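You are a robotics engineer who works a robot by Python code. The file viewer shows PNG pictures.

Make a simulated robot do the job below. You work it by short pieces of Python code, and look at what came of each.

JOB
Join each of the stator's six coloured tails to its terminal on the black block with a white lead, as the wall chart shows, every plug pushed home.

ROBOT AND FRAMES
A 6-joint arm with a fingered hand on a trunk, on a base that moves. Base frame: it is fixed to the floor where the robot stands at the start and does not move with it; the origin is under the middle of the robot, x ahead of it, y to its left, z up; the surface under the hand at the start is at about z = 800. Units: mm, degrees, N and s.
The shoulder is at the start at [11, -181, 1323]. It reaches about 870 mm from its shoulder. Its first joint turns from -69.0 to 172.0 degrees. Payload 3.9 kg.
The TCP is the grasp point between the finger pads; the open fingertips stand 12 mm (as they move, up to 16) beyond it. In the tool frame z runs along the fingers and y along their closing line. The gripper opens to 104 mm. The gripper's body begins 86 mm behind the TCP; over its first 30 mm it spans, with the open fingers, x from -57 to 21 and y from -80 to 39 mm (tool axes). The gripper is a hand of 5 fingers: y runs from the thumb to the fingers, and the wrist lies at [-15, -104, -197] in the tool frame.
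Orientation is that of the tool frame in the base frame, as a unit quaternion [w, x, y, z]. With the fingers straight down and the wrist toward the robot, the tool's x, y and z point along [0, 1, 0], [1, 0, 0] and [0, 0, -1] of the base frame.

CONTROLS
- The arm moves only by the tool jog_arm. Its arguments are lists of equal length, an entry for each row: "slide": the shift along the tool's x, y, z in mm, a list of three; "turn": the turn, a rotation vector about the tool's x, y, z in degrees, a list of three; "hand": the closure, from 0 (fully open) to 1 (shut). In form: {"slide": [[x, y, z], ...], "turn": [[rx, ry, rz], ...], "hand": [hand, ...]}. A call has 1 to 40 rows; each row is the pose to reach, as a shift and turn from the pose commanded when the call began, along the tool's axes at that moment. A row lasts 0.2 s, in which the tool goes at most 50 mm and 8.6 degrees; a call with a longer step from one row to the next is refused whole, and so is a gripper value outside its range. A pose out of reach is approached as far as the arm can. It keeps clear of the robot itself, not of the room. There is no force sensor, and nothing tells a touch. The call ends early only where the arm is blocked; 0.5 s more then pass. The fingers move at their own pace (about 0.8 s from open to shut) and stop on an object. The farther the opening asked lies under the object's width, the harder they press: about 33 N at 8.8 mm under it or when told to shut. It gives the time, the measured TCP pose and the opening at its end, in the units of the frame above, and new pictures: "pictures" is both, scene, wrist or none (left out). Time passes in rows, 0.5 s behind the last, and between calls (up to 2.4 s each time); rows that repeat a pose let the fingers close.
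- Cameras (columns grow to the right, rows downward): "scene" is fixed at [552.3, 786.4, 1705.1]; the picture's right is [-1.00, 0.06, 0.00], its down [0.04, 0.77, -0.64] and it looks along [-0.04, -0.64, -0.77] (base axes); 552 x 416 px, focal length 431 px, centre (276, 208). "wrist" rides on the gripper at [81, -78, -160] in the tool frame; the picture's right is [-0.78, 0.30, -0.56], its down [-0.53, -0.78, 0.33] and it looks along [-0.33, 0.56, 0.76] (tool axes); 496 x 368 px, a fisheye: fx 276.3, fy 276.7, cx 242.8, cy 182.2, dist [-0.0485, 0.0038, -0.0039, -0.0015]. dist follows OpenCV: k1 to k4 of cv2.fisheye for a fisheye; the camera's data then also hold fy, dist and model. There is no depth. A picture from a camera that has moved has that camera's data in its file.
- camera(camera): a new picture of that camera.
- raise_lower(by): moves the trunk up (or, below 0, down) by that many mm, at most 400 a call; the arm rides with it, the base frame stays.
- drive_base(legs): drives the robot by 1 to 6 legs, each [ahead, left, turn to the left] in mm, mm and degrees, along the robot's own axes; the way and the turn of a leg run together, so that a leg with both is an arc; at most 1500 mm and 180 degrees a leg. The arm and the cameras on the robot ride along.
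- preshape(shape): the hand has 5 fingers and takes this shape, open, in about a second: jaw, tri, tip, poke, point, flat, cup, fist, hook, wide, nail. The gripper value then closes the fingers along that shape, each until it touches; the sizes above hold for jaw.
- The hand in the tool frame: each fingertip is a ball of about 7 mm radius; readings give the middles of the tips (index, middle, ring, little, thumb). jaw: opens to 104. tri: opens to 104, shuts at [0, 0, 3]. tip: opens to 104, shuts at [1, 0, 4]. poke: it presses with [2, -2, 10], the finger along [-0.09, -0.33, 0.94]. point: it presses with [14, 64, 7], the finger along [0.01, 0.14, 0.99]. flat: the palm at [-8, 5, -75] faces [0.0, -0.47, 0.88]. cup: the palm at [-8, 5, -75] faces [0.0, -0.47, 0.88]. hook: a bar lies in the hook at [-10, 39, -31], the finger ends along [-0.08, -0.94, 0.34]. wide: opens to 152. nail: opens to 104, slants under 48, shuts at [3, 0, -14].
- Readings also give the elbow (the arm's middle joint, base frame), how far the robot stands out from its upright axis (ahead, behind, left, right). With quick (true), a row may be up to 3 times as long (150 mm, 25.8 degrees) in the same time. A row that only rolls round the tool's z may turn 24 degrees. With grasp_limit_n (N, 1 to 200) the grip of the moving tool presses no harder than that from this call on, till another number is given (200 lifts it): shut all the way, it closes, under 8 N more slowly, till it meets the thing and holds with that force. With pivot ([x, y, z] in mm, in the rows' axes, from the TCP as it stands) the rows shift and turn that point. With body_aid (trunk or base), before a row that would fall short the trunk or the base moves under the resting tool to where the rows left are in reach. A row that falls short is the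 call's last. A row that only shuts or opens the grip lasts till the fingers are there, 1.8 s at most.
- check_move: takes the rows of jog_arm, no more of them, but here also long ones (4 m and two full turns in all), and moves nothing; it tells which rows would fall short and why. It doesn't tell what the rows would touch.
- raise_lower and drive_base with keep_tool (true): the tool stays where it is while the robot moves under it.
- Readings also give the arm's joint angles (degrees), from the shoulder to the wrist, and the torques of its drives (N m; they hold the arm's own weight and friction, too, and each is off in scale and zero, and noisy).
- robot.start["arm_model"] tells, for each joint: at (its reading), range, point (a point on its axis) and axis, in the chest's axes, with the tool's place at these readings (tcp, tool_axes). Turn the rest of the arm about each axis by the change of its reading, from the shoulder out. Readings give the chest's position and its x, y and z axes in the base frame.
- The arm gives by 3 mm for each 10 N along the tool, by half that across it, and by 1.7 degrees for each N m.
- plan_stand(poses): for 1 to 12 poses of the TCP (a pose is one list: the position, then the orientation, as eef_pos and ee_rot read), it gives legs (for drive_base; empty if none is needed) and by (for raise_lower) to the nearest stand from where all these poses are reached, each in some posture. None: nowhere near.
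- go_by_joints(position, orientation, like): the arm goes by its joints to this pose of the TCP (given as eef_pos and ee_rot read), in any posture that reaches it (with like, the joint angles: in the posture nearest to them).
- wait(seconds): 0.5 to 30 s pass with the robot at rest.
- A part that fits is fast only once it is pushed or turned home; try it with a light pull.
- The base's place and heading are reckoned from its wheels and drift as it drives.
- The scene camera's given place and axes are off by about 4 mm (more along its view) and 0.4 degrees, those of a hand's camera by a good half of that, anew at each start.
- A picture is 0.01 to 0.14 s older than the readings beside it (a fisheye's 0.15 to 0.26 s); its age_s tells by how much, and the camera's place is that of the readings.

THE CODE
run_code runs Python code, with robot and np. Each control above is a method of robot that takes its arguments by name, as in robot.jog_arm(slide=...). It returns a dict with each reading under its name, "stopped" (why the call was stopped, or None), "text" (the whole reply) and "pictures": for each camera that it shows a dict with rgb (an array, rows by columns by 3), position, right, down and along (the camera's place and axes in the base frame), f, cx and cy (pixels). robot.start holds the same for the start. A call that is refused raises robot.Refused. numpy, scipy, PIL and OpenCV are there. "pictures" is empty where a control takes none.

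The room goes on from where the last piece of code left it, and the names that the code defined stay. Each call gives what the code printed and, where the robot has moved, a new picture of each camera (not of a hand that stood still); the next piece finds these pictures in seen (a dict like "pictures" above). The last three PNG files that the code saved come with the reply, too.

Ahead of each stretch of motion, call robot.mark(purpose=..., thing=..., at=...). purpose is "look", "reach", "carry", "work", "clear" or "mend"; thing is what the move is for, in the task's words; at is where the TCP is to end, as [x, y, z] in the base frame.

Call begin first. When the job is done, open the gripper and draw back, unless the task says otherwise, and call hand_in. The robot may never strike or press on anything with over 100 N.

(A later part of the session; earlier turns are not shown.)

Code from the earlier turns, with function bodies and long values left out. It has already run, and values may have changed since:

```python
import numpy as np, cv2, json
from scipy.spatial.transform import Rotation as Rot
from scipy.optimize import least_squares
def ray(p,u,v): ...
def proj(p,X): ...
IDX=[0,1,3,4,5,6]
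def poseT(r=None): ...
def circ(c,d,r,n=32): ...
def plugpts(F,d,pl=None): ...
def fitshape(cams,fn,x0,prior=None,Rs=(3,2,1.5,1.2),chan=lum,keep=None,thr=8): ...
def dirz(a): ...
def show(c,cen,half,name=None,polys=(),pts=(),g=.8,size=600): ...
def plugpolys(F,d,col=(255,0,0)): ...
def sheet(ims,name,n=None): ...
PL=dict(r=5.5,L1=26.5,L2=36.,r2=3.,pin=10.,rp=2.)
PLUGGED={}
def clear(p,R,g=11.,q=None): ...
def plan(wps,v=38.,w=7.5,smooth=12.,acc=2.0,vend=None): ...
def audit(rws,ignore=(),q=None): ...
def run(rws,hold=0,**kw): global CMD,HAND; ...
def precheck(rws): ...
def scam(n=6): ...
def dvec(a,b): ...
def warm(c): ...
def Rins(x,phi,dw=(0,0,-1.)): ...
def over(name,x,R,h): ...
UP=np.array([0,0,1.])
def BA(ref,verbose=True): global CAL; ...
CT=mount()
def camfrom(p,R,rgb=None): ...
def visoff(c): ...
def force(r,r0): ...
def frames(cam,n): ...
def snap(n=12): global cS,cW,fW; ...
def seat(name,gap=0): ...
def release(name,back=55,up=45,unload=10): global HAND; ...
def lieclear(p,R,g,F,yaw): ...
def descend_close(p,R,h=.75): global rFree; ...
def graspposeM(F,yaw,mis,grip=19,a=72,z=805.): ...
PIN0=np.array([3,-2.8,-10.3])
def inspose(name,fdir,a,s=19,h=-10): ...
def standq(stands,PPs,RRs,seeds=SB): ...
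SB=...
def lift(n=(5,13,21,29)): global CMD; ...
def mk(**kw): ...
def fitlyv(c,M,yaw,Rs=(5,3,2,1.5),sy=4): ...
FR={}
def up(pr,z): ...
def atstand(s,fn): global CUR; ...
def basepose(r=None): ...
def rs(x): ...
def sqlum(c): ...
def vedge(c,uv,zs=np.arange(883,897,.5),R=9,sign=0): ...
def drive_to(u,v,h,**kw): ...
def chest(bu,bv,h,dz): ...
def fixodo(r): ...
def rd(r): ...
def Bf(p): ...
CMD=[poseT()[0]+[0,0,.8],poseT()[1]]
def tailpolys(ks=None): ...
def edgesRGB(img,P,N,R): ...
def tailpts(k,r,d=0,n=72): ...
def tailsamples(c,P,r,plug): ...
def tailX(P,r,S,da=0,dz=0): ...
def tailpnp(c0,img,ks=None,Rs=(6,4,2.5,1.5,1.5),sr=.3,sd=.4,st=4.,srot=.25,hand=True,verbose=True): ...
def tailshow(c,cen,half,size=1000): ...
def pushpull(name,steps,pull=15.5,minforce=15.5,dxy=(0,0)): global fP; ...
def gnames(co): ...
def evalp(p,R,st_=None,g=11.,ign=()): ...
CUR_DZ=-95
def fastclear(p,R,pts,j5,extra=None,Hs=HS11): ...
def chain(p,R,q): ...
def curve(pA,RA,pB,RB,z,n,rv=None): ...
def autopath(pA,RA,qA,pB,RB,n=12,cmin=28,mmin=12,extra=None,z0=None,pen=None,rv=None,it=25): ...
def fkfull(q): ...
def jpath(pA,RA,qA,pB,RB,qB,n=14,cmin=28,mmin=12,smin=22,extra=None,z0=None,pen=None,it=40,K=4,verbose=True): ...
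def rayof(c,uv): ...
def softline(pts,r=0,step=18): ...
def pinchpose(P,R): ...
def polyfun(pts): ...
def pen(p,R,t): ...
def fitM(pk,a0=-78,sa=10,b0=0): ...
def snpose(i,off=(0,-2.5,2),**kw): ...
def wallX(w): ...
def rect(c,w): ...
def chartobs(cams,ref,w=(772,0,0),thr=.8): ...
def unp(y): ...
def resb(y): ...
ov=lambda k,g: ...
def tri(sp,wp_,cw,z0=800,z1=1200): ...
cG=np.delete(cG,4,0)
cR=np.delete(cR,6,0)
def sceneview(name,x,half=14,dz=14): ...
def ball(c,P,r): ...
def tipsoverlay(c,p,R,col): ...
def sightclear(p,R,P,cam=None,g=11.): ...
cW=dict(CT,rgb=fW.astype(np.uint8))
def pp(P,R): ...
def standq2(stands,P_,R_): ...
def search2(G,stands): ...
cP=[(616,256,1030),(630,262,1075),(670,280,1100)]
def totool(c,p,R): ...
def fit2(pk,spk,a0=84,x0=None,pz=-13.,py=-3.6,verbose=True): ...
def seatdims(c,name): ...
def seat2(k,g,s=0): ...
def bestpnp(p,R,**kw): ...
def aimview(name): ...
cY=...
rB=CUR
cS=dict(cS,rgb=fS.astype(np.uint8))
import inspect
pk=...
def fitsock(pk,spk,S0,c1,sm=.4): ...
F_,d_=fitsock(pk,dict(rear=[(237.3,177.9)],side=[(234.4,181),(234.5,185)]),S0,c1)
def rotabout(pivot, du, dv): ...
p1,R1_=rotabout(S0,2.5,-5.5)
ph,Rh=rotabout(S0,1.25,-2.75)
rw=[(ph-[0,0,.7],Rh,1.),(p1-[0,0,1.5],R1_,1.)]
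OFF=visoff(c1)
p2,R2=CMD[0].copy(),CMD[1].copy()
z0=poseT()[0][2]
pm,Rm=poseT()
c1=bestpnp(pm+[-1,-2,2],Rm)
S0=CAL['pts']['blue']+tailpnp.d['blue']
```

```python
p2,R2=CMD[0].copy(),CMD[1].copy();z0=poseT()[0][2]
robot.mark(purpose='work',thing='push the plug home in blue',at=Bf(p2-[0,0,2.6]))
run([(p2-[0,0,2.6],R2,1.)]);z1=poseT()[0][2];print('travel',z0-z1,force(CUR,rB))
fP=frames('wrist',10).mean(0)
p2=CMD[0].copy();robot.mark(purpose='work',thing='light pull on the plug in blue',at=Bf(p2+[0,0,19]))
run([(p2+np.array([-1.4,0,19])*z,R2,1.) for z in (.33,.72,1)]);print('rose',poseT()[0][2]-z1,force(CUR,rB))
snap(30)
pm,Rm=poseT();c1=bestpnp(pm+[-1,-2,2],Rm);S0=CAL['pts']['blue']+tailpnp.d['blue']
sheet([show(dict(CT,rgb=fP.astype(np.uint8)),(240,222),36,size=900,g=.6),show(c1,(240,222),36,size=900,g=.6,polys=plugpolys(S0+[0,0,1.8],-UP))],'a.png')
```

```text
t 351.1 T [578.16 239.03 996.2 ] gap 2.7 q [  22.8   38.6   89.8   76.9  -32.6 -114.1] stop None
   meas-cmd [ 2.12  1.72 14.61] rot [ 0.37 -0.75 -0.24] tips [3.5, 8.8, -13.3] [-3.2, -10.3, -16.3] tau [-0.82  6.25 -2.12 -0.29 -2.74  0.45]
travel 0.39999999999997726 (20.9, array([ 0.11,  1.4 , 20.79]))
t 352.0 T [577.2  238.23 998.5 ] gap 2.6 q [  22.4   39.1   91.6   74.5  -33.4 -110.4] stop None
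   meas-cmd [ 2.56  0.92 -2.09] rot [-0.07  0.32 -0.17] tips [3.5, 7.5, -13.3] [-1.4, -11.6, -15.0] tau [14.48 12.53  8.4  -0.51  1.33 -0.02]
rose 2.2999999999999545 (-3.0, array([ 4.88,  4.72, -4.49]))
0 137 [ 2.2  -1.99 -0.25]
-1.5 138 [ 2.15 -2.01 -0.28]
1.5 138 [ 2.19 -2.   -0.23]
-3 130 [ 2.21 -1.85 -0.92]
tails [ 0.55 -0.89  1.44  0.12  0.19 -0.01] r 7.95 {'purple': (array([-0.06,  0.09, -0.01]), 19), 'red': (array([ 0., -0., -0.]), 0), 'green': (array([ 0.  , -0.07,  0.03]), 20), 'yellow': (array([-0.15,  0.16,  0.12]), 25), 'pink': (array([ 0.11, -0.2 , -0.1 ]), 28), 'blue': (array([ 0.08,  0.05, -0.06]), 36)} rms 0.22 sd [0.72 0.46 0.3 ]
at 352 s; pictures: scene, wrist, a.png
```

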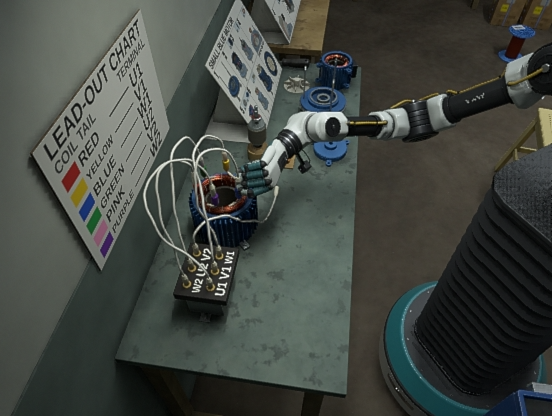

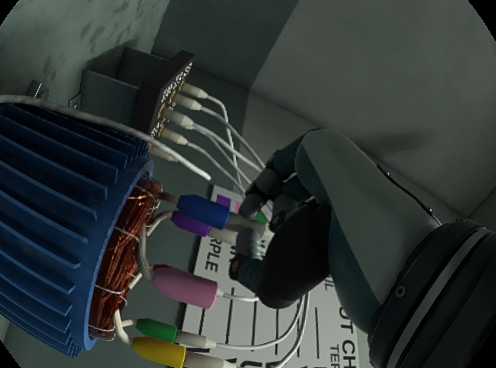

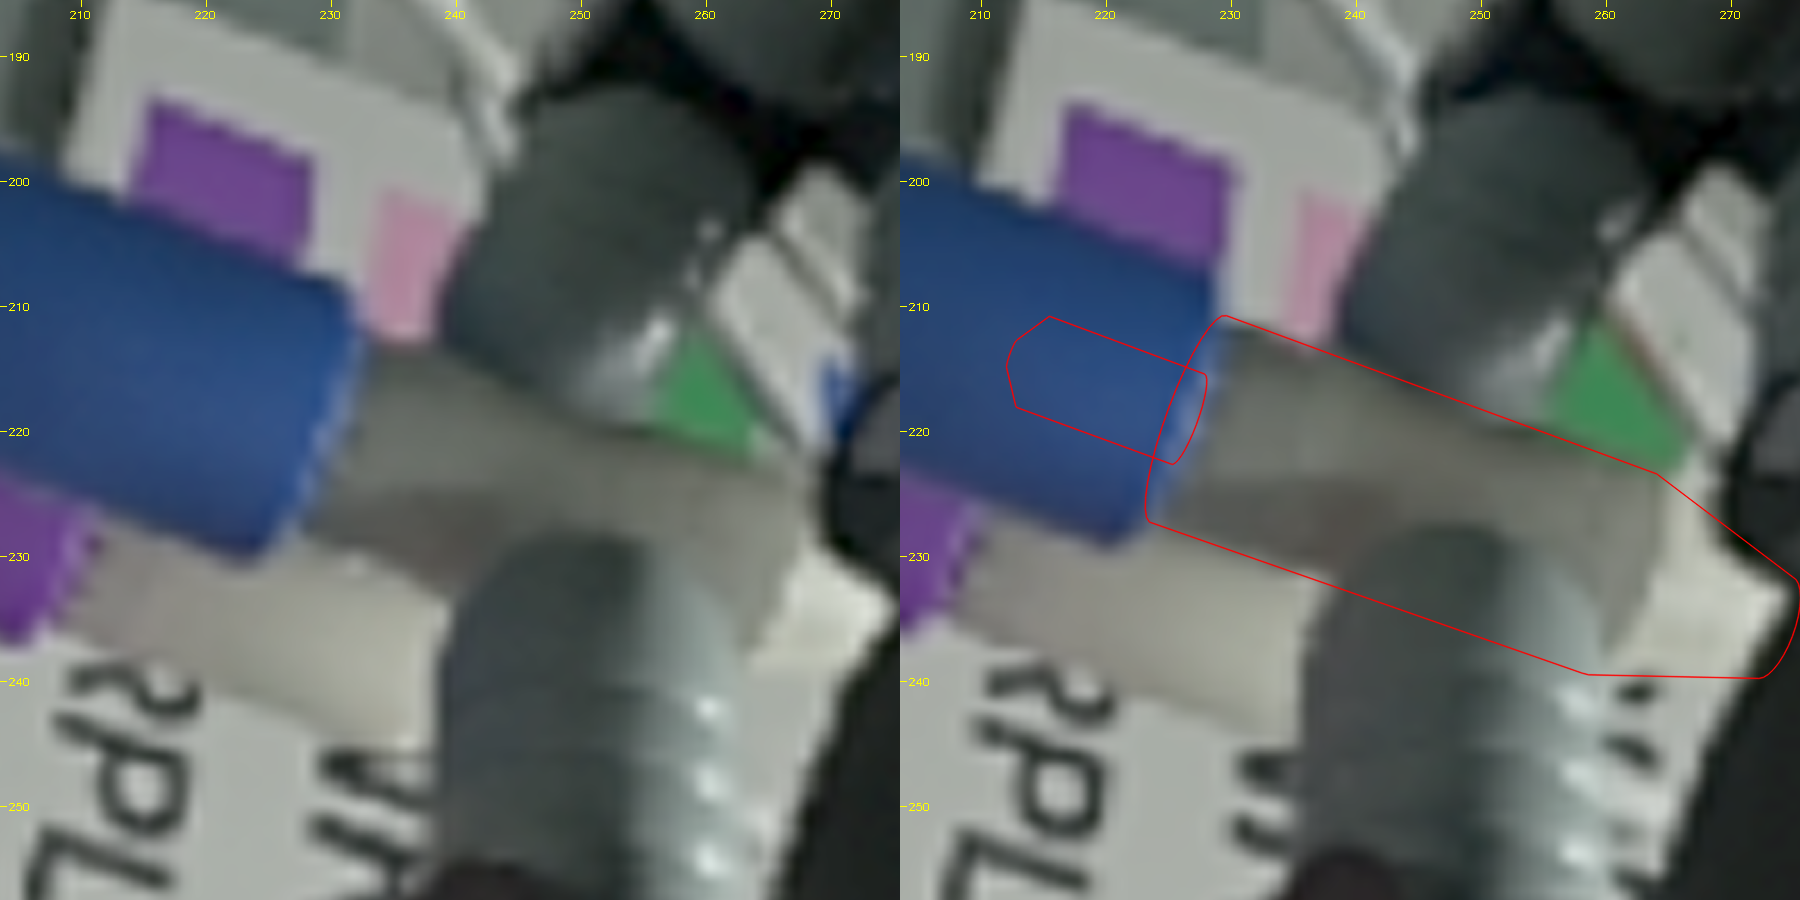

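```python
PLUGGED['blue']=1
rw=release('blue',unload=-3.2,back=45,up=40)
run(rw,grasp_limit_n=15)
snap(30)
pm,Rm=poseT();c1=bestpnp(pm+[-1,-2,2],Rm)
polys=sum([seat(k,1.8) for k in ('blue','purple','yellow','green')],[])
cen=proj(c1,CAL['pts']['blue']+[0,0,15])
sheet([show(c1,cen,45,size=900,g=.6,polys=polys),show(cS,(240,200),70,size=900,g=.7)],'a.png')
```

```text
9 rows; joint margins [78.52 24.   38.25 87.12 82.17 59.61] end q [ 12.52  48.   105.75  67.22 -27.85 -92.95] | near: {'t_pink': (4.3, 'row2', 's17')}
t 354.9 T [ 534.48  222.71 1040.  ] gap 23.8 q [ 13.6  46.9 105.9  65.2 -29.2 -91.9] stop None
   meas-cmd [2.31 0.32 2.61] rot [ 0.03 -0.08 -0.19] tips [2.5, 19.4, -12.8] [2.1, -20.3, -15.4] tau [10.66 11.98  6.11 -0.53  0.95  0.05]
0 186 [ 1.77 -2.43  3.57]
-1.5 183 [ 1.81 -2.4   3.54]
1.5 184 [ 1.85 -2.03  4.18]
-3 181 [ 1.71 -2.36  3.35]
tails [ 0.53 -0.65 -1.2   0.44 -0.26  0.01] r 7.92 {'purple': (array([-0.05,  0.07, -0.04]), 19), 'red': (array([ 0.01, -0.01, -0.07]), 21), 'green': (array([ 0.04, -0.13, -0.02]), 22), 'yellow': (array([-0.04,  0.17,  0.04]), 34), 'pink': (array([-0.03, -0.06,  0.26]), 35), 'blue': (array([ 0.06, -0.02, -0.16]), 34)} rms 0.26 sd [0.88 0.6  0.32]
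at 355 s; pictures: scene, wrist, a.png
```

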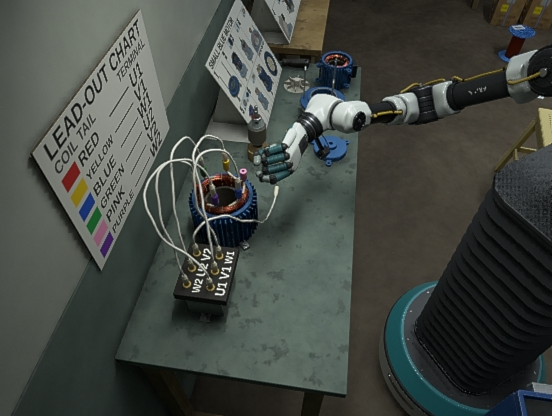

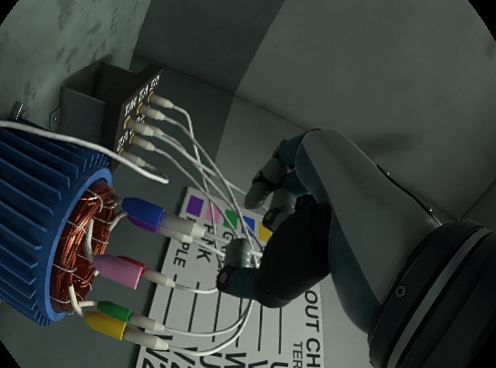

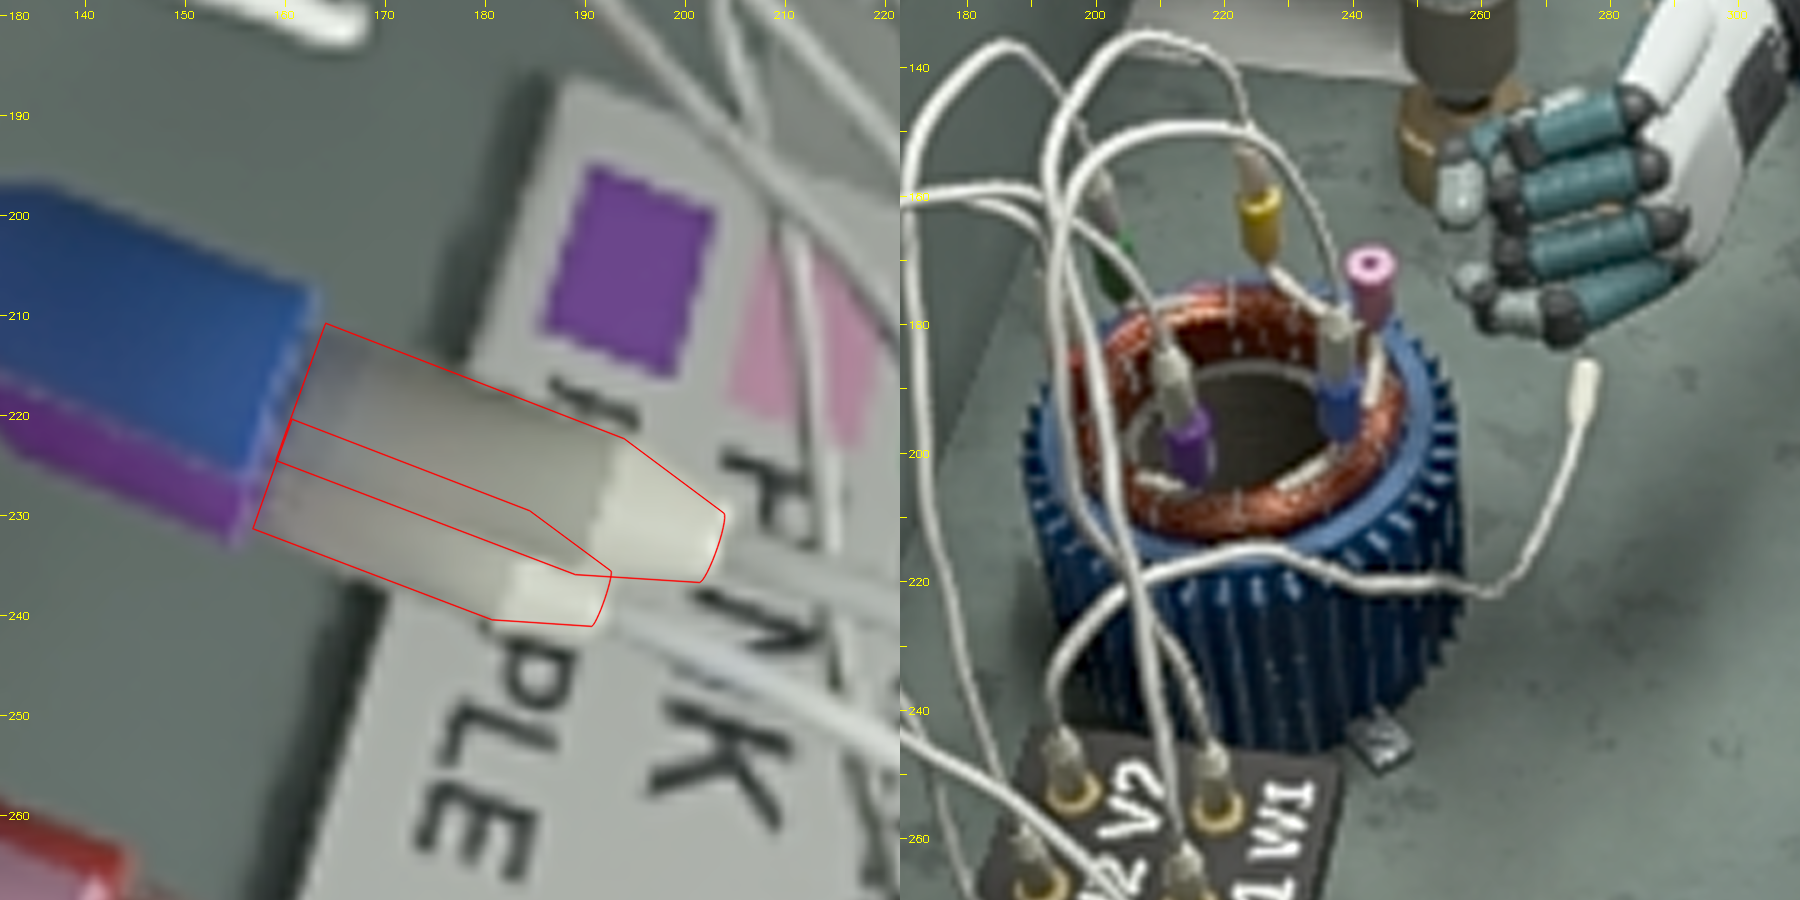

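```python
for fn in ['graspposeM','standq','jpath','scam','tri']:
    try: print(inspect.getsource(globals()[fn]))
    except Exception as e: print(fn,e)
for n in ['cG','cR','cP','cY']: print(n,np.array(globals()[n]).round().tolist())
print({k:v.round(1) for k,v in CAL['pts'].items()})
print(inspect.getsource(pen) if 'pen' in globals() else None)
print(CUR['joint angles'],CUR_DZ,basepose())
```

```text
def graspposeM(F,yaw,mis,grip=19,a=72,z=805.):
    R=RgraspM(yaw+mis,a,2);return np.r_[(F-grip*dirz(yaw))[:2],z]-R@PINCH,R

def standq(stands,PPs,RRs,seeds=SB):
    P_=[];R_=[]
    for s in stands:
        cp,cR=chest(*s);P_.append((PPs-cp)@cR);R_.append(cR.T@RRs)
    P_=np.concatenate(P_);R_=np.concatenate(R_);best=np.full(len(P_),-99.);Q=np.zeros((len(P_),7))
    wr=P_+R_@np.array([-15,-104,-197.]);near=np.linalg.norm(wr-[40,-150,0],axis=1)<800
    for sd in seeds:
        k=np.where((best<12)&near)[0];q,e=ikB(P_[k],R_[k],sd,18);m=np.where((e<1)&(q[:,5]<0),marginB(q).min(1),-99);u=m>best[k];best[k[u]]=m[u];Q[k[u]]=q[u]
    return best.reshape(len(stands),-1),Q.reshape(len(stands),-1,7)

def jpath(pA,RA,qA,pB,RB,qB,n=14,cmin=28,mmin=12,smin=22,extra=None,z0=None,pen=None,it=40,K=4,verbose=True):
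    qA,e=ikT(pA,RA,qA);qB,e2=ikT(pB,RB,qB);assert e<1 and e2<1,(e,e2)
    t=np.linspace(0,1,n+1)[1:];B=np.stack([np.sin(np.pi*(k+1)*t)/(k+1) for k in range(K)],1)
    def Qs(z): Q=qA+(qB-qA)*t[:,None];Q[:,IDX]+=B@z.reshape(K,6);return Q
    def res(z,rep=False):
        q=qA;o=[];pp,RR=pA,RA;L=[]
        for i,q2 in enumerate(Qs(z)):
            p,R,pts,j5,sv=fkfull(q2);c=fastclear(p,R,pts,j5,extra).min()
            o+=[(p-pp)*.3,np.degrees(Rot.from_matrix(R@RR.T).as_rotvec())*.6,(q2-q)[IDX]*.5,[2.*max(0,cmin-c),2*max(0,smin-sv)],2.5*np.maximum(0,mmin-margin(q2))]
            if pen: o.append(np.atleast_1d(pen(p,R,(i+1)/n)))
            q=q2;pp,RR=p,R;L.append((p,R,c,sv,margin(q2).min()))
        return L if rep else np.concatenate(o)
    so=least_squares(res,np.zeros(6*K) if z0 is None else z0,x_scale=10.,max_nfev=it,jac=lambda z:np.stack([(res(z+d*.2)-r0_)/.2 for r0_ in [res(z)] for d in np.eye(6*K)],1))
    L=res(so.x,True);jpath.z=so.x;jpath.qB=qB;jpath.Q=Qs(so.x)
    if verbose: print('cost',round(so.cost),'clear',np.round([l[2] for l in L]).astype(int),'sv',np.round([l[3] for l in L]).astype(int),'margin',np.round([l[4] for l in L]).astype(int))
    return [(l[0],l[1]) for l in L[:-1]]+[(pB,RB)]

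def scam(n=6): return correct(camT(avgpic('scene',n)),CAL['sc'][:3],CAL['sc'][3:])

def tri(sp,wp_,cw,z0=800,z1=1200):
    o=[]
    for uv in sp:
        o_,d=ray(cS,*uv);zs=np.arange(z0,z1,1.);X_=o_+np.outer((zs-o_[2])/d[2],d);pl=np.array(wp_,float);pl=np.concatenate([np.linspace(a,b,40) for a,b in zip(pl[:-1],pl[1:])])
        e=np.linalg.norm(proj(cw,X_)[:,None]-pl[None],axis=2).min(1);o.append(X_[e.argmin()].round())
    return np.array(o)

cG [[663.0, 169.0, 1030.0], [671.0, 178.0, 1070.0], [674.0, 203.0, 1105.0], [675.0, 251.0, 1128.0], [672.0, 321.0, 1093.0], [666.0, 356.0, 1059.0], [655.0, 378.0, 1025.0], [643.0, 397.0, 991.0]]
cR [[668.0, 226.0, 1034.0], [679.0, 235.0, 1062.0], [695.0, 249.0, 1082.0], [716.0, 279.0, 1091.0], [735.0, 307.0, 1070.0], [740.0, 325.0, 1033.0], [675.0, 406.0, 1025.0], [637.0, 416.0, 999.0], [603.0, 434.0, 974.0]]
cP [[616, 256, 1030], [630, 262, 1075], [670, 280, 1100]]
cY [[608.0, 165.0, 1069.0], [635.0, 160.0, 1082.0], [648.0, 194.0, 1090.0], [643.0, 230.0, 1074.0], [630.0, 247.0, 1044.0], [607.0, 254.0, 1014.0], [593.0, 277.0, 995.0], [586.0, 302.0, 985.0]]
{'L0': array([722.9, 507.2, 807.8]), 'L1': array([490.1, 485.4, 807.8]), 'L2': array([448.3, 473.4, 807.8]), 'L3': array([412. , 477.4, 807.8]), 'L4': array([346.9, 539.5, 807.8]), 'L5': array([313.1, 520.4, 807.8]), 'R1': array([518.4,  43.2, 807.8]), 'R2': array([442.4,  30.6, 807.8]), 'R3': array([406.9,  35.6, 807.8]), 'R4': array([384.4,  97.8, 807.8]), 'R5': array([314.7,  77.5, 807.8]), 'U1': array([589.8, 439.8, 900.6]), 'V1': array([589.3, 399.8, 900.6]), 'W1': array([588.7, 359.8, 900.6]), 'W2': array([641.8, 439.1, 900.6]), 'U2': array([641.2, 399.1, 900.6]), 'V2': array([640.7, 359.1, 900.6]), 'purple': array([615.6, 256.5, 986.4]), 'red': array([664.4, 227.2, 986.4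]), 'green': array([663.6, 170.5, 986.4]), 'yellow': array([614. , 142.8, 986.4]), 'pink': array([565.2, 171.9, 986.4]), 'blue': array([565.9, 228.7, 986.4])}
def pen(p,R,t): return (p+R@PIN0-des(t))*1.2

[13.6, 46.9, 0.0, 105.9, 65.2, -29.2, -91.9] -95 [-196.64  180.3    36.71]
at 355 s; pictures: none, as the robot has not moved
```

```python
cS=scam(12)
z=CAL['zp']
F,yaw=FR['R1'];M=F-17*dirz(yaw)
xs=fitshape([cS],lambda x:plugpts(np.r_[x[:2],z]+17*dirz(x[2]),dirz(x[2])),[M[0],M[1],yaw],Rs=(2,1.5,1),chan=warm,thr=5)
print(M,yaw,'scene now',xs)
for mis in (-10,0,10,20):
    gp=graspposeM(F,yaw,mis,17,74,804.5)
    b,Q=standq([tuple(basepose())+(-95,)],np.array([gp[0],gp[0]+[0,0,65]]),np.array([gp[1]]*2),SB)
    print(mis,b.round(),Q[0,0][IDX].round(),{k:(round(v[0]),v[1]) for k,v in clear(*gp,22,Q[0,0]).items() if v[0]<30},lieclear(*gp,22,F,yaw))
for fd in (20,30,40,50,60,70,80):
    print(fd,evalp(*inspose('pink',fd,-79,17),ign=('t_pink',)))
sheet([show(cS,proj(cS,M),14,size=700,polys=plugpolys(np.r_[xs[:2],z]+17*dirz(xs[2]),dirz(xs[2]))),show(cS,(250,200),70,size=700)],'a.png')
```

```text
[502.44  62.79 807.  ] -91.31757217391032 scene now [502.9   63.75 -93.31]
-10 [[33. 31.]] [ 19.  23.  74. -15. -74.  41.] {'table': (-3, 0)} (2.7, 31, 4)
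0 [[35. 35.]] [ 15.  26.  78.  -9. -70.  33.] {'table': (-3, 0)} (2.7, 31, 4)
10 [[38. 39.]] [ 12.  29.  82.  -2. -65.  25.] {'table': (-3, 0)} (2.7, 31, 4)
20 [[40. 35.]] [  9.  32.  84.   6. -61.  16.] {'table': (-3, 0)} (2.5, 12, 4)
20 ([17, 26], [21, 15, 79, -57, -54, 155], {})
30 ([22, 31], [16, 20, 84, -48, -46, 150], {})
40 ([28, 36], [13, 25, 87, -37, -38, 144], {})
50 ([35, 39], [10, 30, 88, -24, -29, 137], {'p_yellow': (16, 4)})
60 ([37, 33], [9, 35, 88, -4, -21, 122], {'p_yellow': (10, 5), 't_yellow': (18, 4)})
70 ([32, 27], [9, 40, 89, 28, -18, 96], {'p_yellow': (3, 6), 't_yellow': (15, 5), 'stator': (18, 39)})
80 ([25, 21], [11, 47, 87, 70, -20, 60], {'p_yellow': (-5, 6), 't_yellow': (10, 28), 'stator': (15, 50)})
at 355 s; pictures: a.png
```

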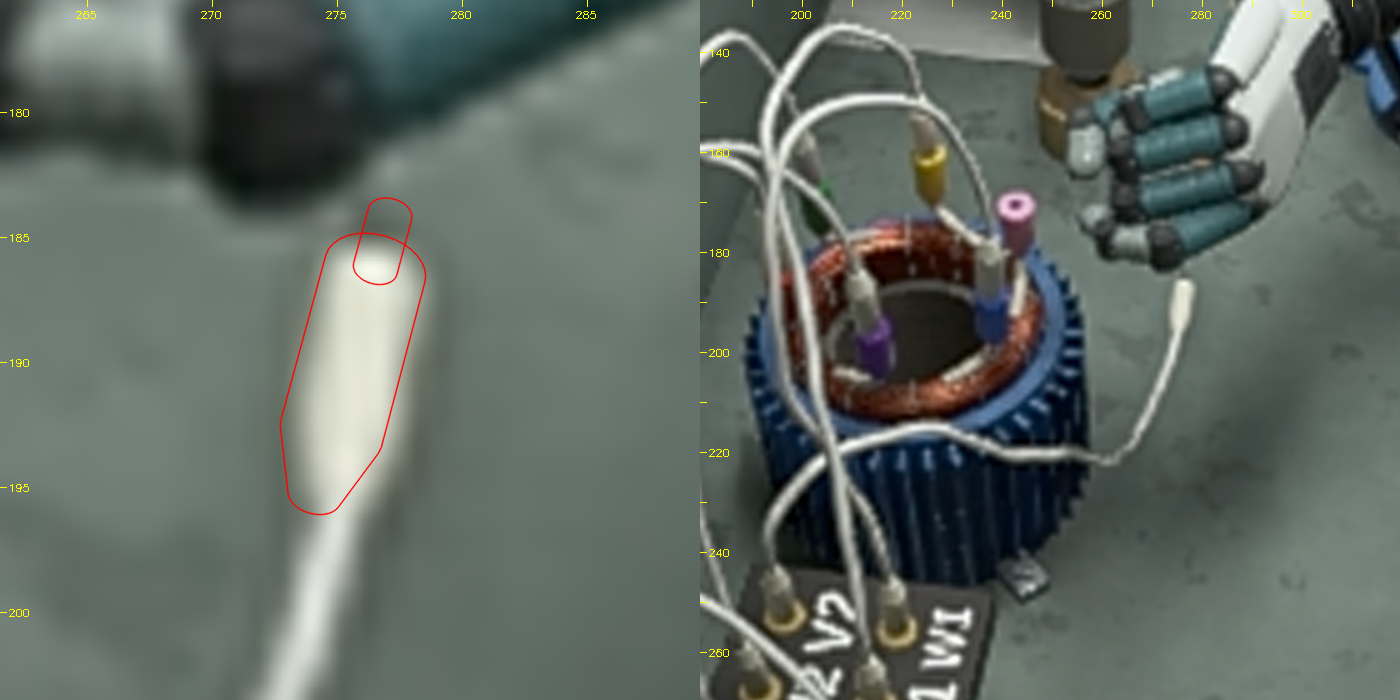

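```python
cB=[[566,229,1025],[568,232,1060],[580,240,1090],[610,255,1095],[635,275,1070],[630,300,1020],[605,330,975]]
SOFT=sum([softline(c) for c in (cG,cR,cP,cY,cB)],[])
F,yaw=np.r_[502.6,63.5+2,807.]+17*dirz(-91.),-91.
gp=graspposeM(F,yaw,2,17,74,804.5)
b,Q=standq([tuple(basepose())+(-95,)],np.array([gp[0]+[0,0,65]]),np.array([gp[1]]),SB)
wp=jpath(CMD[0],CMD[1],np.array(CUR['joint angles']),*up(gp,65),Q[0,0],cmin=40,n=14)
print(np.array([w[0] for w in wp]).round())
print(jpath.Q[:,IDX].round())
rw=plan([(p,R,.79) for p,R in wp],v=34,w=7.4,smooth=8,acc=3)
audit(rw);precheck(rw)
```

```text
cost 640 clear [40 42 41 45 42 43 40 41 42 40 40 42 45 46] sv [48 56 63 69 69 66 63 62 63 68 74 81 87 91] margin [24 23 24 25 26 26 27 28 29 32 35 38 37 36]
[[ 528.  211. 1024.]
 [ 525.  199. 1012.]
 [ 523.  187. 1001.]
 [ 521.  174.  990.]
 [ 516.  161.  979.]
 [ 509.  146.  968.]
 [ 501.  130.  957.]
 [ 493.  114.  945.]
 [ 489.   99.  931.]
 [ 488.   87.  917.]
 [ 491.   77.  901.]
 [ 495.   70.  885.]
 [ 500.   65.  870.]
 [ 505.   60.  857.]]
[[ 12.  48. 107.  61. -32. -82.]
 [ 11.  49. 107.  55. -36. -71.]
 [ 11.  48. 108.  49. -40. -61.]
 [ 11.  47. 108.  43. -45. -51.]
 [ 11.  46. 109.  37. -50. -41.]
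 [ 10.  46. 110.  32. -55. -32.]
 [  9.  45. 110.  27. -59. -23.]
 [  9.  44. 110.  23. -63. -14.]
 [  9.  43. 109.  18. -67.  -7.]
 [ 10.  40. 107.  13. -70.   0.]
 [ 12.  37. 103.   8. -73.   7.]
 [ 14.  34.  98.   4. -76.  14.]
 [ 17.  31.  93.  -0. -78.  20.]
 [ 20.  29.  87.  -4. -79.  28.]]
20 rows; joint margins [74.51 23.4  33.51 98.64 35.8  81.84] end q [ 20.04  29.27  87.24  -4.16 -79.2   27.72] | near: {}
check: every row is in reach
at 355 s; pictures: scene, wrist
```

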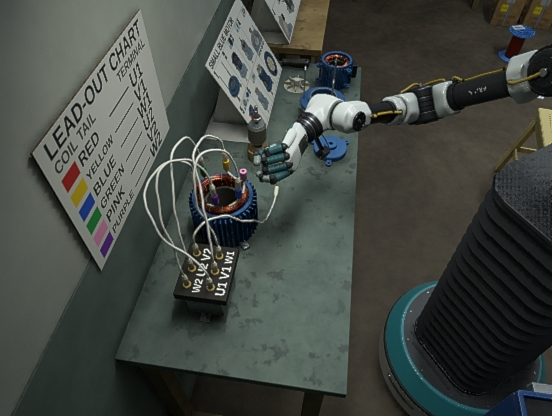

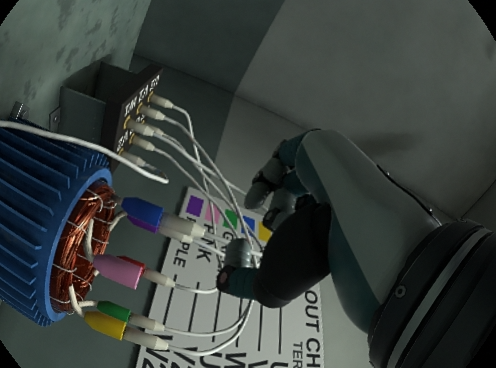

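```python
robot.mark(purpose='reach',thing="free plug of V2's white lead",at=Bf(gp[0]))
run(rw,grasp_limit_n=15)
snap(10)
pm,Rm=poseT()
for dz in (0,2,4):
    c=camfrom(CMD[0]+[0,0,dz],CMD[1],cW['rgb']);Fn,yn=fitlyv(c,(F-17*dirz(yaw))[:2],yaw,sy=15)
c=camfrom(CMD[0]+[0,0,2],CMD[1],cW['rgb']);Fn,yn=fitlyv(c,(F-17*dirz(yaw))[:2],yaw,sy=15)
sheet([show(c,proj(c,Fn-17*dirz(yn)),40,size=800,polys=plugpolys(Fn,dirz(yn))),show(cS,(275,185),30,size=800)],'a.png')
```

```text
t 359.3 T [507.63  62.03 859.2 ] gap 23.6 q [ 20.7  28.8  87.4  -4.8 -79.8  27.4] stop None
   meas-cmd [2.88 2.08 2.6 ] rot [-0.21 -0.2  -0.08] tips [2.5, 19.4, -12.8] [1.7, -18.8, -16.5] tau [13.23  9.32  6.97 -1.21  0.21 -0.05]
lying [496.95  72.08 -89.05] 0.42 [113]
lying [497.85  70.8  -89.47] 0.52 [112]
lying [498.78  69.38 -90.06] 0.64 [112]
lying [497.85  70.8  -89.47] 0.52 [112]
at 359 s; pictures: scene, wrist, a.png
```

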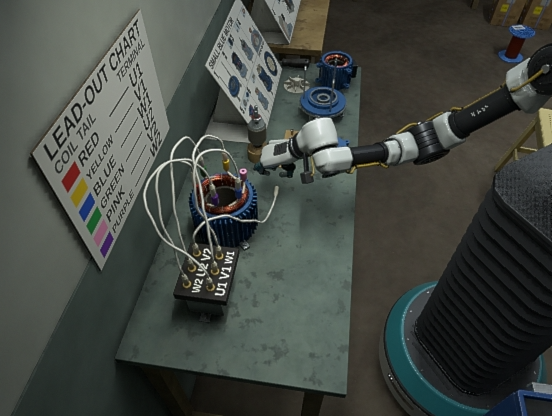

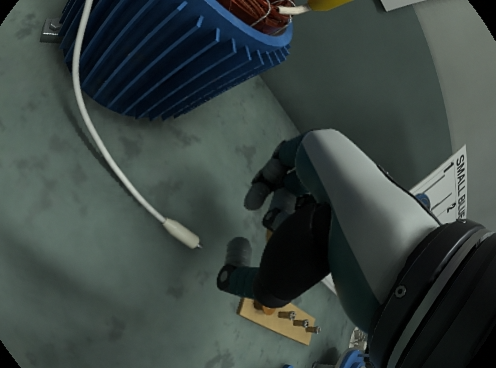

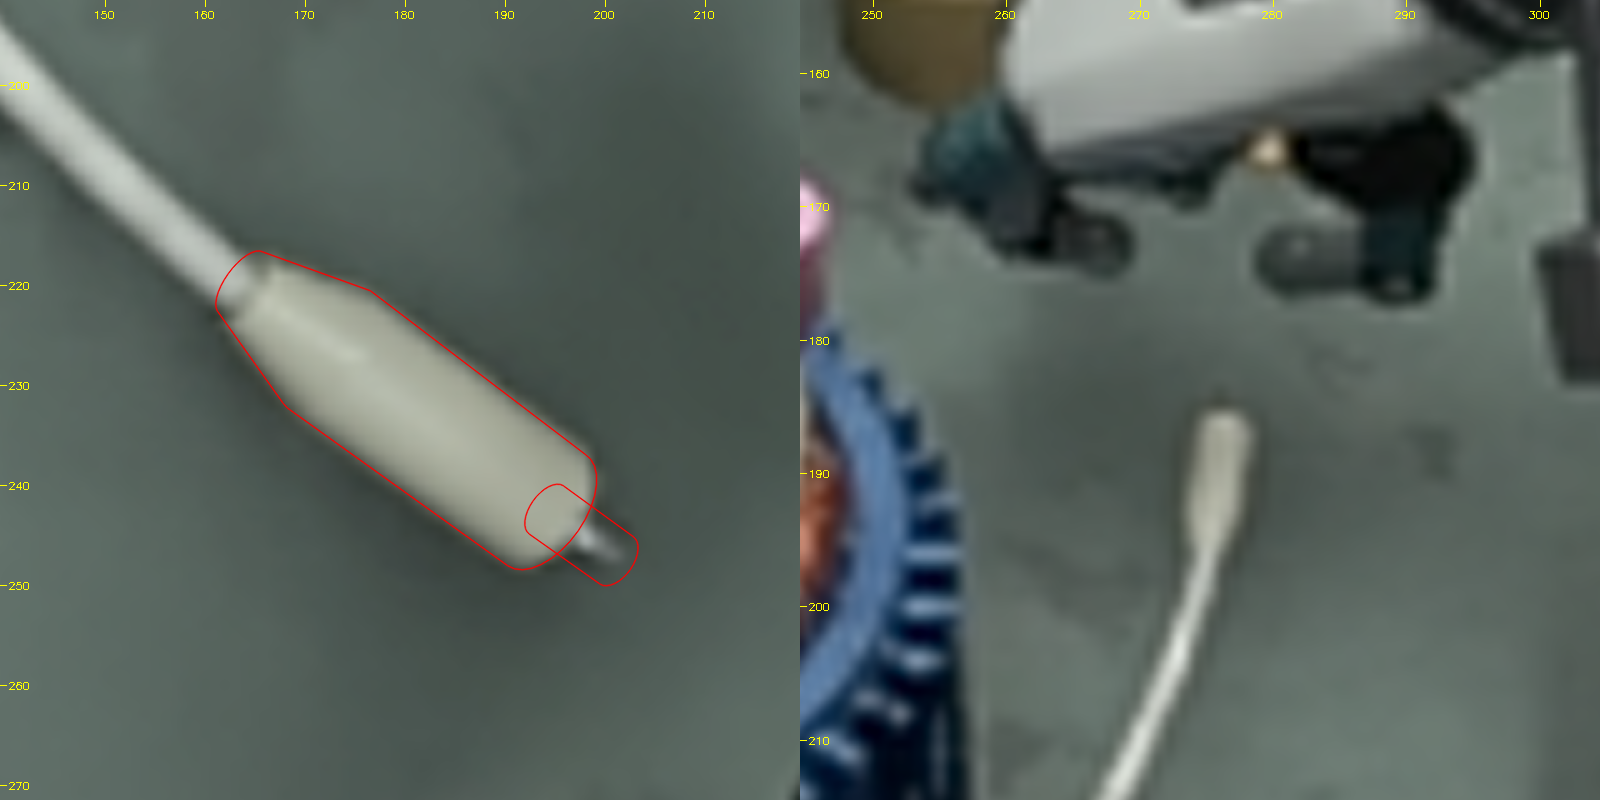

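```python
tp=np.array(CUR['fingertips'])
Xc=CMD[0]+[0,0,3]+tp@CMD[1].T
print(proj(cS,Xc[[0,4]]))
def ball(c_,X,r=7): 
    d=X-c_['position'];d/=np.linalg.norm(d);return (circ(X,d,r),(0,255,0))
polys=[ball(cS,Xc[i]) for i in (0,4)]+plugpolys(Fn,dirz(yn))
pc=[ball(c,Xc[i]-[0,0,1]) for i in (0,4)]
sheet([show(cS,(275,183),20,size=900,polys=polys,g=.6),show(c,(235,225),50,size=900,polys=pc,g=.6)],'a.png')
```

```text
[[267.57 174.37]
 [281.62 175.  ]]
at 359 s; pictures: a.png
```

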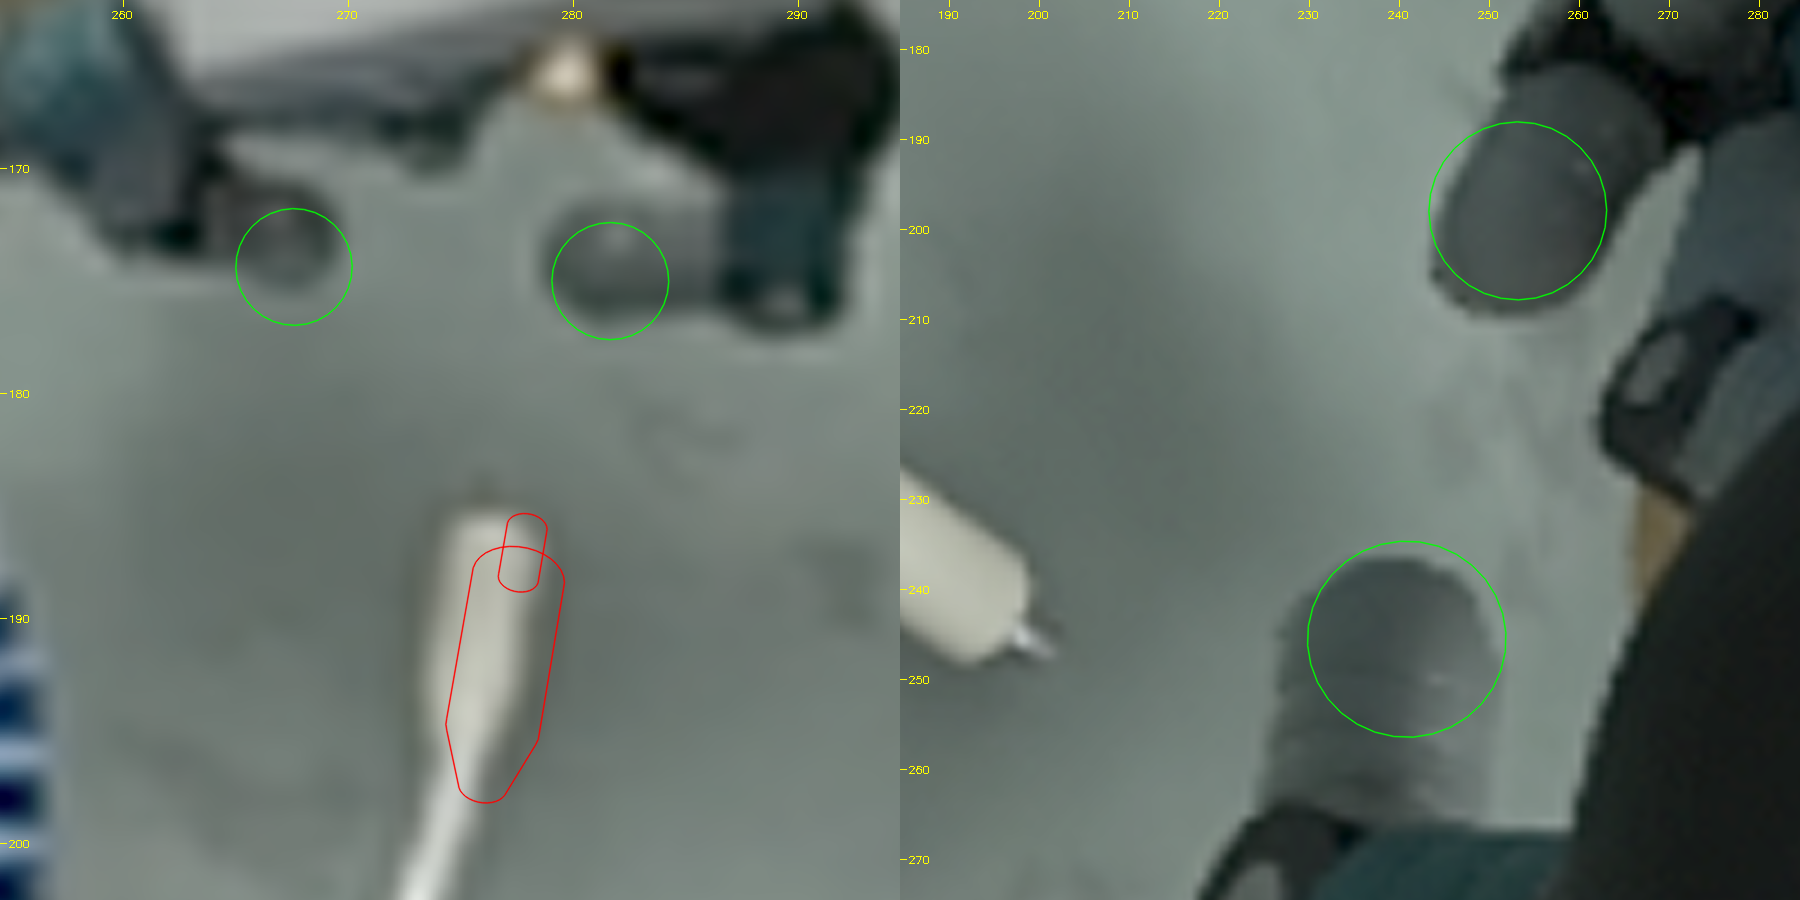

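```python
yaw=-89.8;F=np.r_[499.7,68.8,807.]+17*dirz(yaw)
gp=graspposeM(F,yaw,1,17,74,804.5)
robot.mark(purpose='reach',thing="free plug of V2's white lead",at=Bf(gp[0]))
descend_close(*gp,h=.79)
snap(10)
sheet([show(cW,(240,215),50,size=900,g=.6),show(cS,(275,185),30,size=900,g=.7)],'a.png')
```

```text
t 361.8 T [503.76  64.63 793.5 ] gap 10.2 q [ 18.5  25.2  79.2  -9.  -70.   30.1] stop None
   meas-cmd [1.89 1.38 1.9 ] rot [-0.05 -0.03 -0.38] tips [3.8, 10.7, -14.4] [2.3, -14.4, -15.6] tau [11.35  8.19  6.83 -1.12  0.24  0.  ]
force (1.5, array([ 0.15, -0.31,  1.39]))
at 362 s; pictures: scene, wrist, a.png
```

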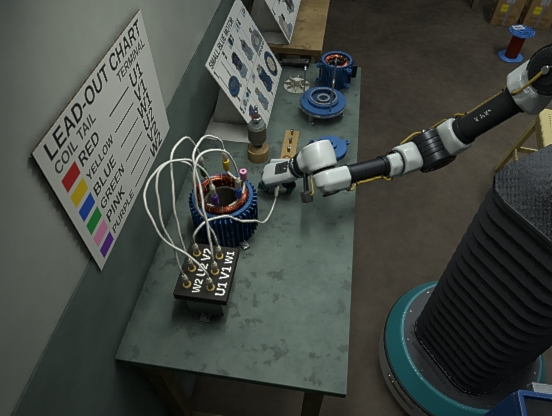

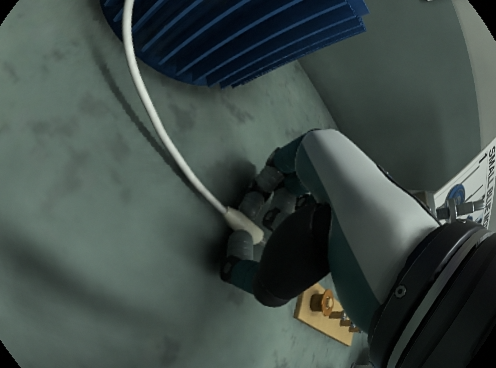

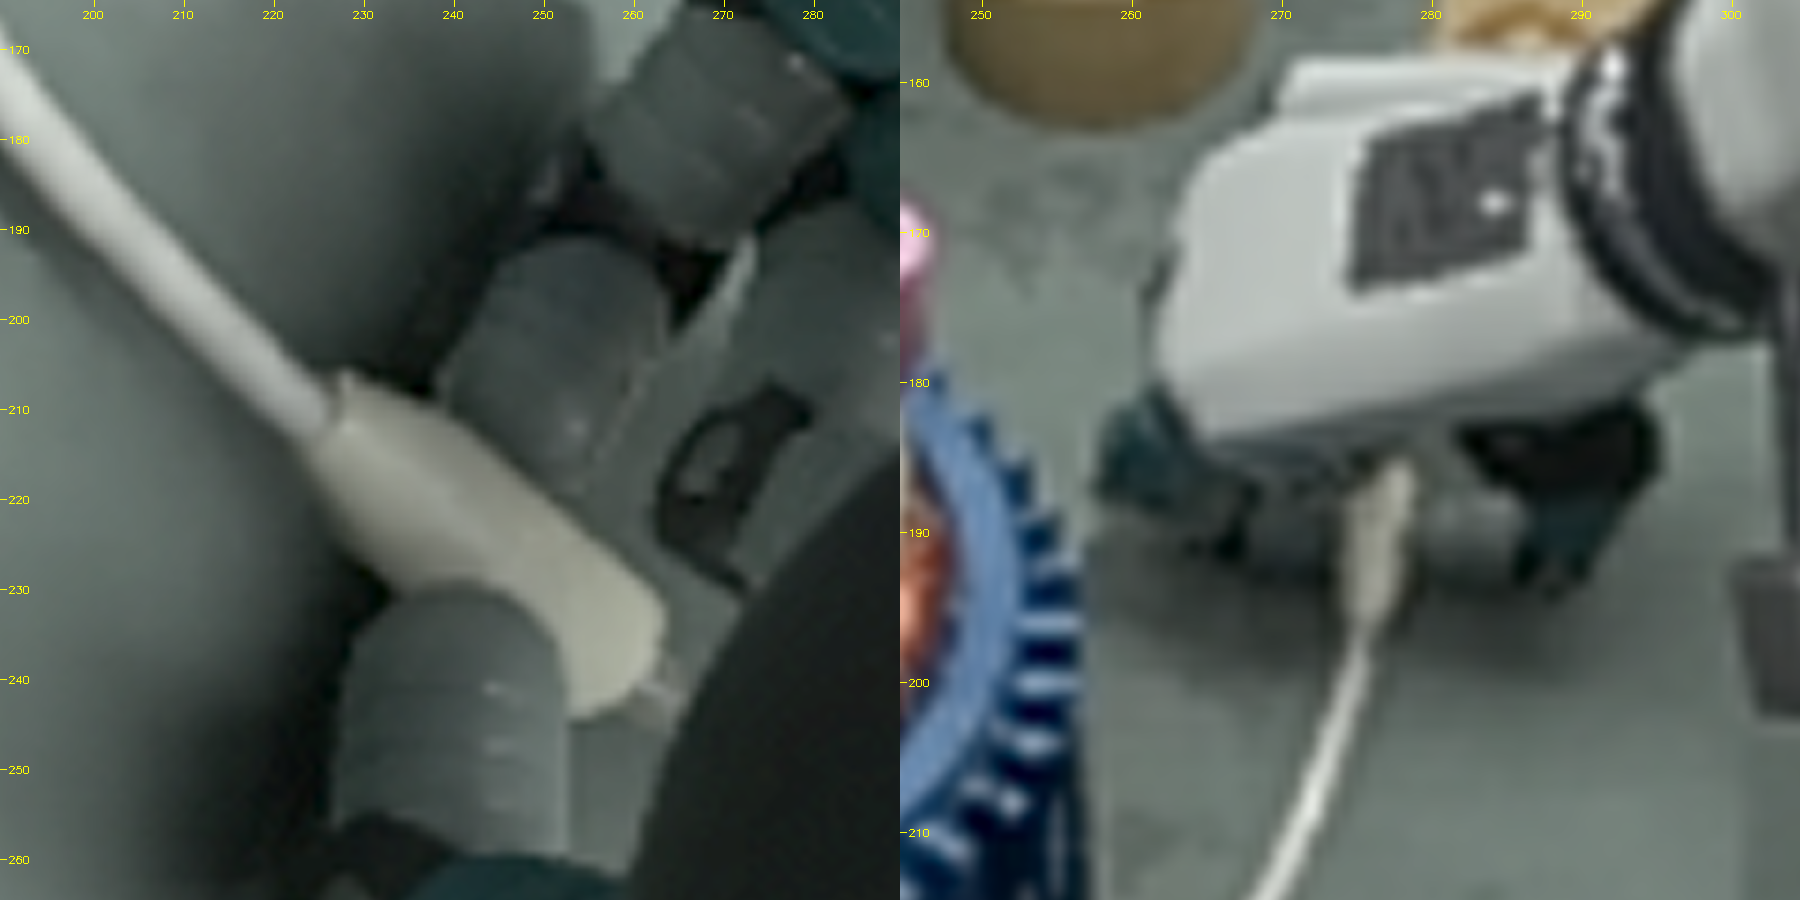

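```python
pk=mk(side=[(243,213.3),(250,220),(257,226.5),(229,225.6),(232,228.8)],rim=[(263.4,235),(261.2,240.5),(256,244)],rear=[(225.5,210.3)])
HX=fitM(pk,-76,3)
print('plug z',(CMD[0]+[0,0,2]+CMD[1]@HX[:3]))
fd=52;PHI=fd-90
Rend=Rins(np.r_[0,0,0,-79,0],PHI)
pend=over('pink',np.r_[-14,-4,-10,-80,-1.],Rend,24)-np.array([1.8,-1.5,4.5])
print(pend,evalp(pend,Rend,ign=('t_pink',)))
b,Q=standq([tuple(basepose())+(-95,)],np.array([pend]),np.array([Rend]),SB)
L=lift();pA,RA=L[-1][:2]
des=polyfun([pA+RA@PIN0,(497,85,900),(492,115,985),(505,145,1040),(535,162,1055),pend+Rend@PIN0])
def pen(p,R,t): return (p+R@PIN0-des(t))*1.2
ext=np.array([np.r_[HX[:3]+s*dvec(*HX[3:]),6] for s in (10,0,-12,-24,-35)])
wp=jpath(pA,RA,np.array(CUR['joint angles']),pend,Rend,Q[0,0],cmin=16,n=16,pen=pen,extra=ext)
for (p,R),q in zip(wp,jpath.Q): print((p+R@PIN0).round(),(R@dvec(-79,0)).round(2),R[:,2].round(2),q[IDX].round())
sheet([show(cW,(240,215),50,size=900,g=.6,polys=plugpolys(HX[:3],dvec(*HX[3:])))],'a.png')
```

```text
held [-13.56  -2.71  -6.68 -74.28   0.45] +- [0.91 0.8  1.36 1.82 1.39] tip [-23.19  -2.63  -3.97] grip from face 17.4 res [ 1.34  0.49 -0.09  0.22  1.62  0.2  -0.14  0.12 -0.37  0.09 -0.13 -0.76  0.01 -0.03 -0.07  0.57  0.  ]
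plug z [499.04  52.   803.66]
[ 574.46  180.83 1027.71] ([40, 37], [12, 32, 92, -15, -32, 130], {'p_yellow': (16, 4)})
cost 729 clear [41 53 54 55 58 60 64 69 70 69 69 60 50 39 21  6] sv [95 92 89 85 81 77 74 71 69 68 69 72 76 73 65 54] margin [38 39 40 40 38 36 35 34 33 32 33 34 35 37 38 40]
[498.  73. 848.] [-0.04 -1.    0.02] [ 0.08 -0.21 -0.97] [ 17.  28.  87.  -6. -74.  35.]
[498.  77. 866.] [-0.08 -0.99 -0.06] [ 0.13 -0.15 -0.98] [ 15.  29.  92.  -6. -75.  41.]
[497.  82. 885.] [-0.12 -0.98 -0.14] [ 0.19 -0.08 -0.98] [ 14.  31.  96.  -6. -74.  47.]
[497.  87. 904.] [-0.14 -0.96 -0.23] [ 0.26 -0.   -0.97] [ 12.  32.  99.  -6. -73.  54.]
[496.  93. 922.] [-0.14 -0.94 -0.32] [ 0.33  0.07 -0.94] [ 10.  34. 103.  -6. -71.  61.]
[495.  99. 940.] [-0.14 -0.9  -0.42] [ 0.39  0.15 -0.91] [  8.  36. 106.  -7. -69.  68.]
[494. 105. 957.] [-0.13 -0.85 -0.51] [ 0.44  0.22 -0.87] [  6.  37. 108.  -7. -67.  75.]
[493. 112. 974.] [-0.12 -0.8  -0.59] [ 0.49  0.29 -0.82] [  5.  38. 110.  -8. -65.  82.]
[494. 119. 992.] [-0.11 -0.73 -0.67] [ 0.52  0.36 -0.77] [  5.  39. 111.  -9. -64.  88.]
[ 497.  128. 1010.] [-0.09 -0.66 -0.75] [ 0.56  0.43 -0.71] [  6.  39. 112. -10. -62.  94.]
[ 502.  137. 1026.] [-0.07 -0.57 -0.82] [ 0.58  0.51 -0.63] [  7.  38. 111. -10. -60. 100.]
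[ 510.  146. 1040.] [-0.05 -0.47 -0.88] [ 0.6   0.57 -0.55] [  8.  38. 110. -10. -56. 105.]
[ 521.  155. 1049.] [-0.03 -0.36 -0.93] [ 0.62  0.64 -0.46] [ 10.  37. 107. -11. -52. 111.]
[ 536.  162. 1050.] [-0.01 -0.24 -0.97] [ 0.62  0.69 -0.37] [ 12.  35. 103. -12. -46. 116.]
[ 552.  169. 1044.] [ 0.   -0.12 -0.99] [ 0.62  0.74 -0.28] [ 14.  34.  98. -13. -39. 122.]
[ 566.  175. 1033.] [ 0.  0. -1.] [ 0.6   0.77 -0.19] [ 15.  32.  91. -14. -32. 128.]
at 362 s; pictures: a.png
```

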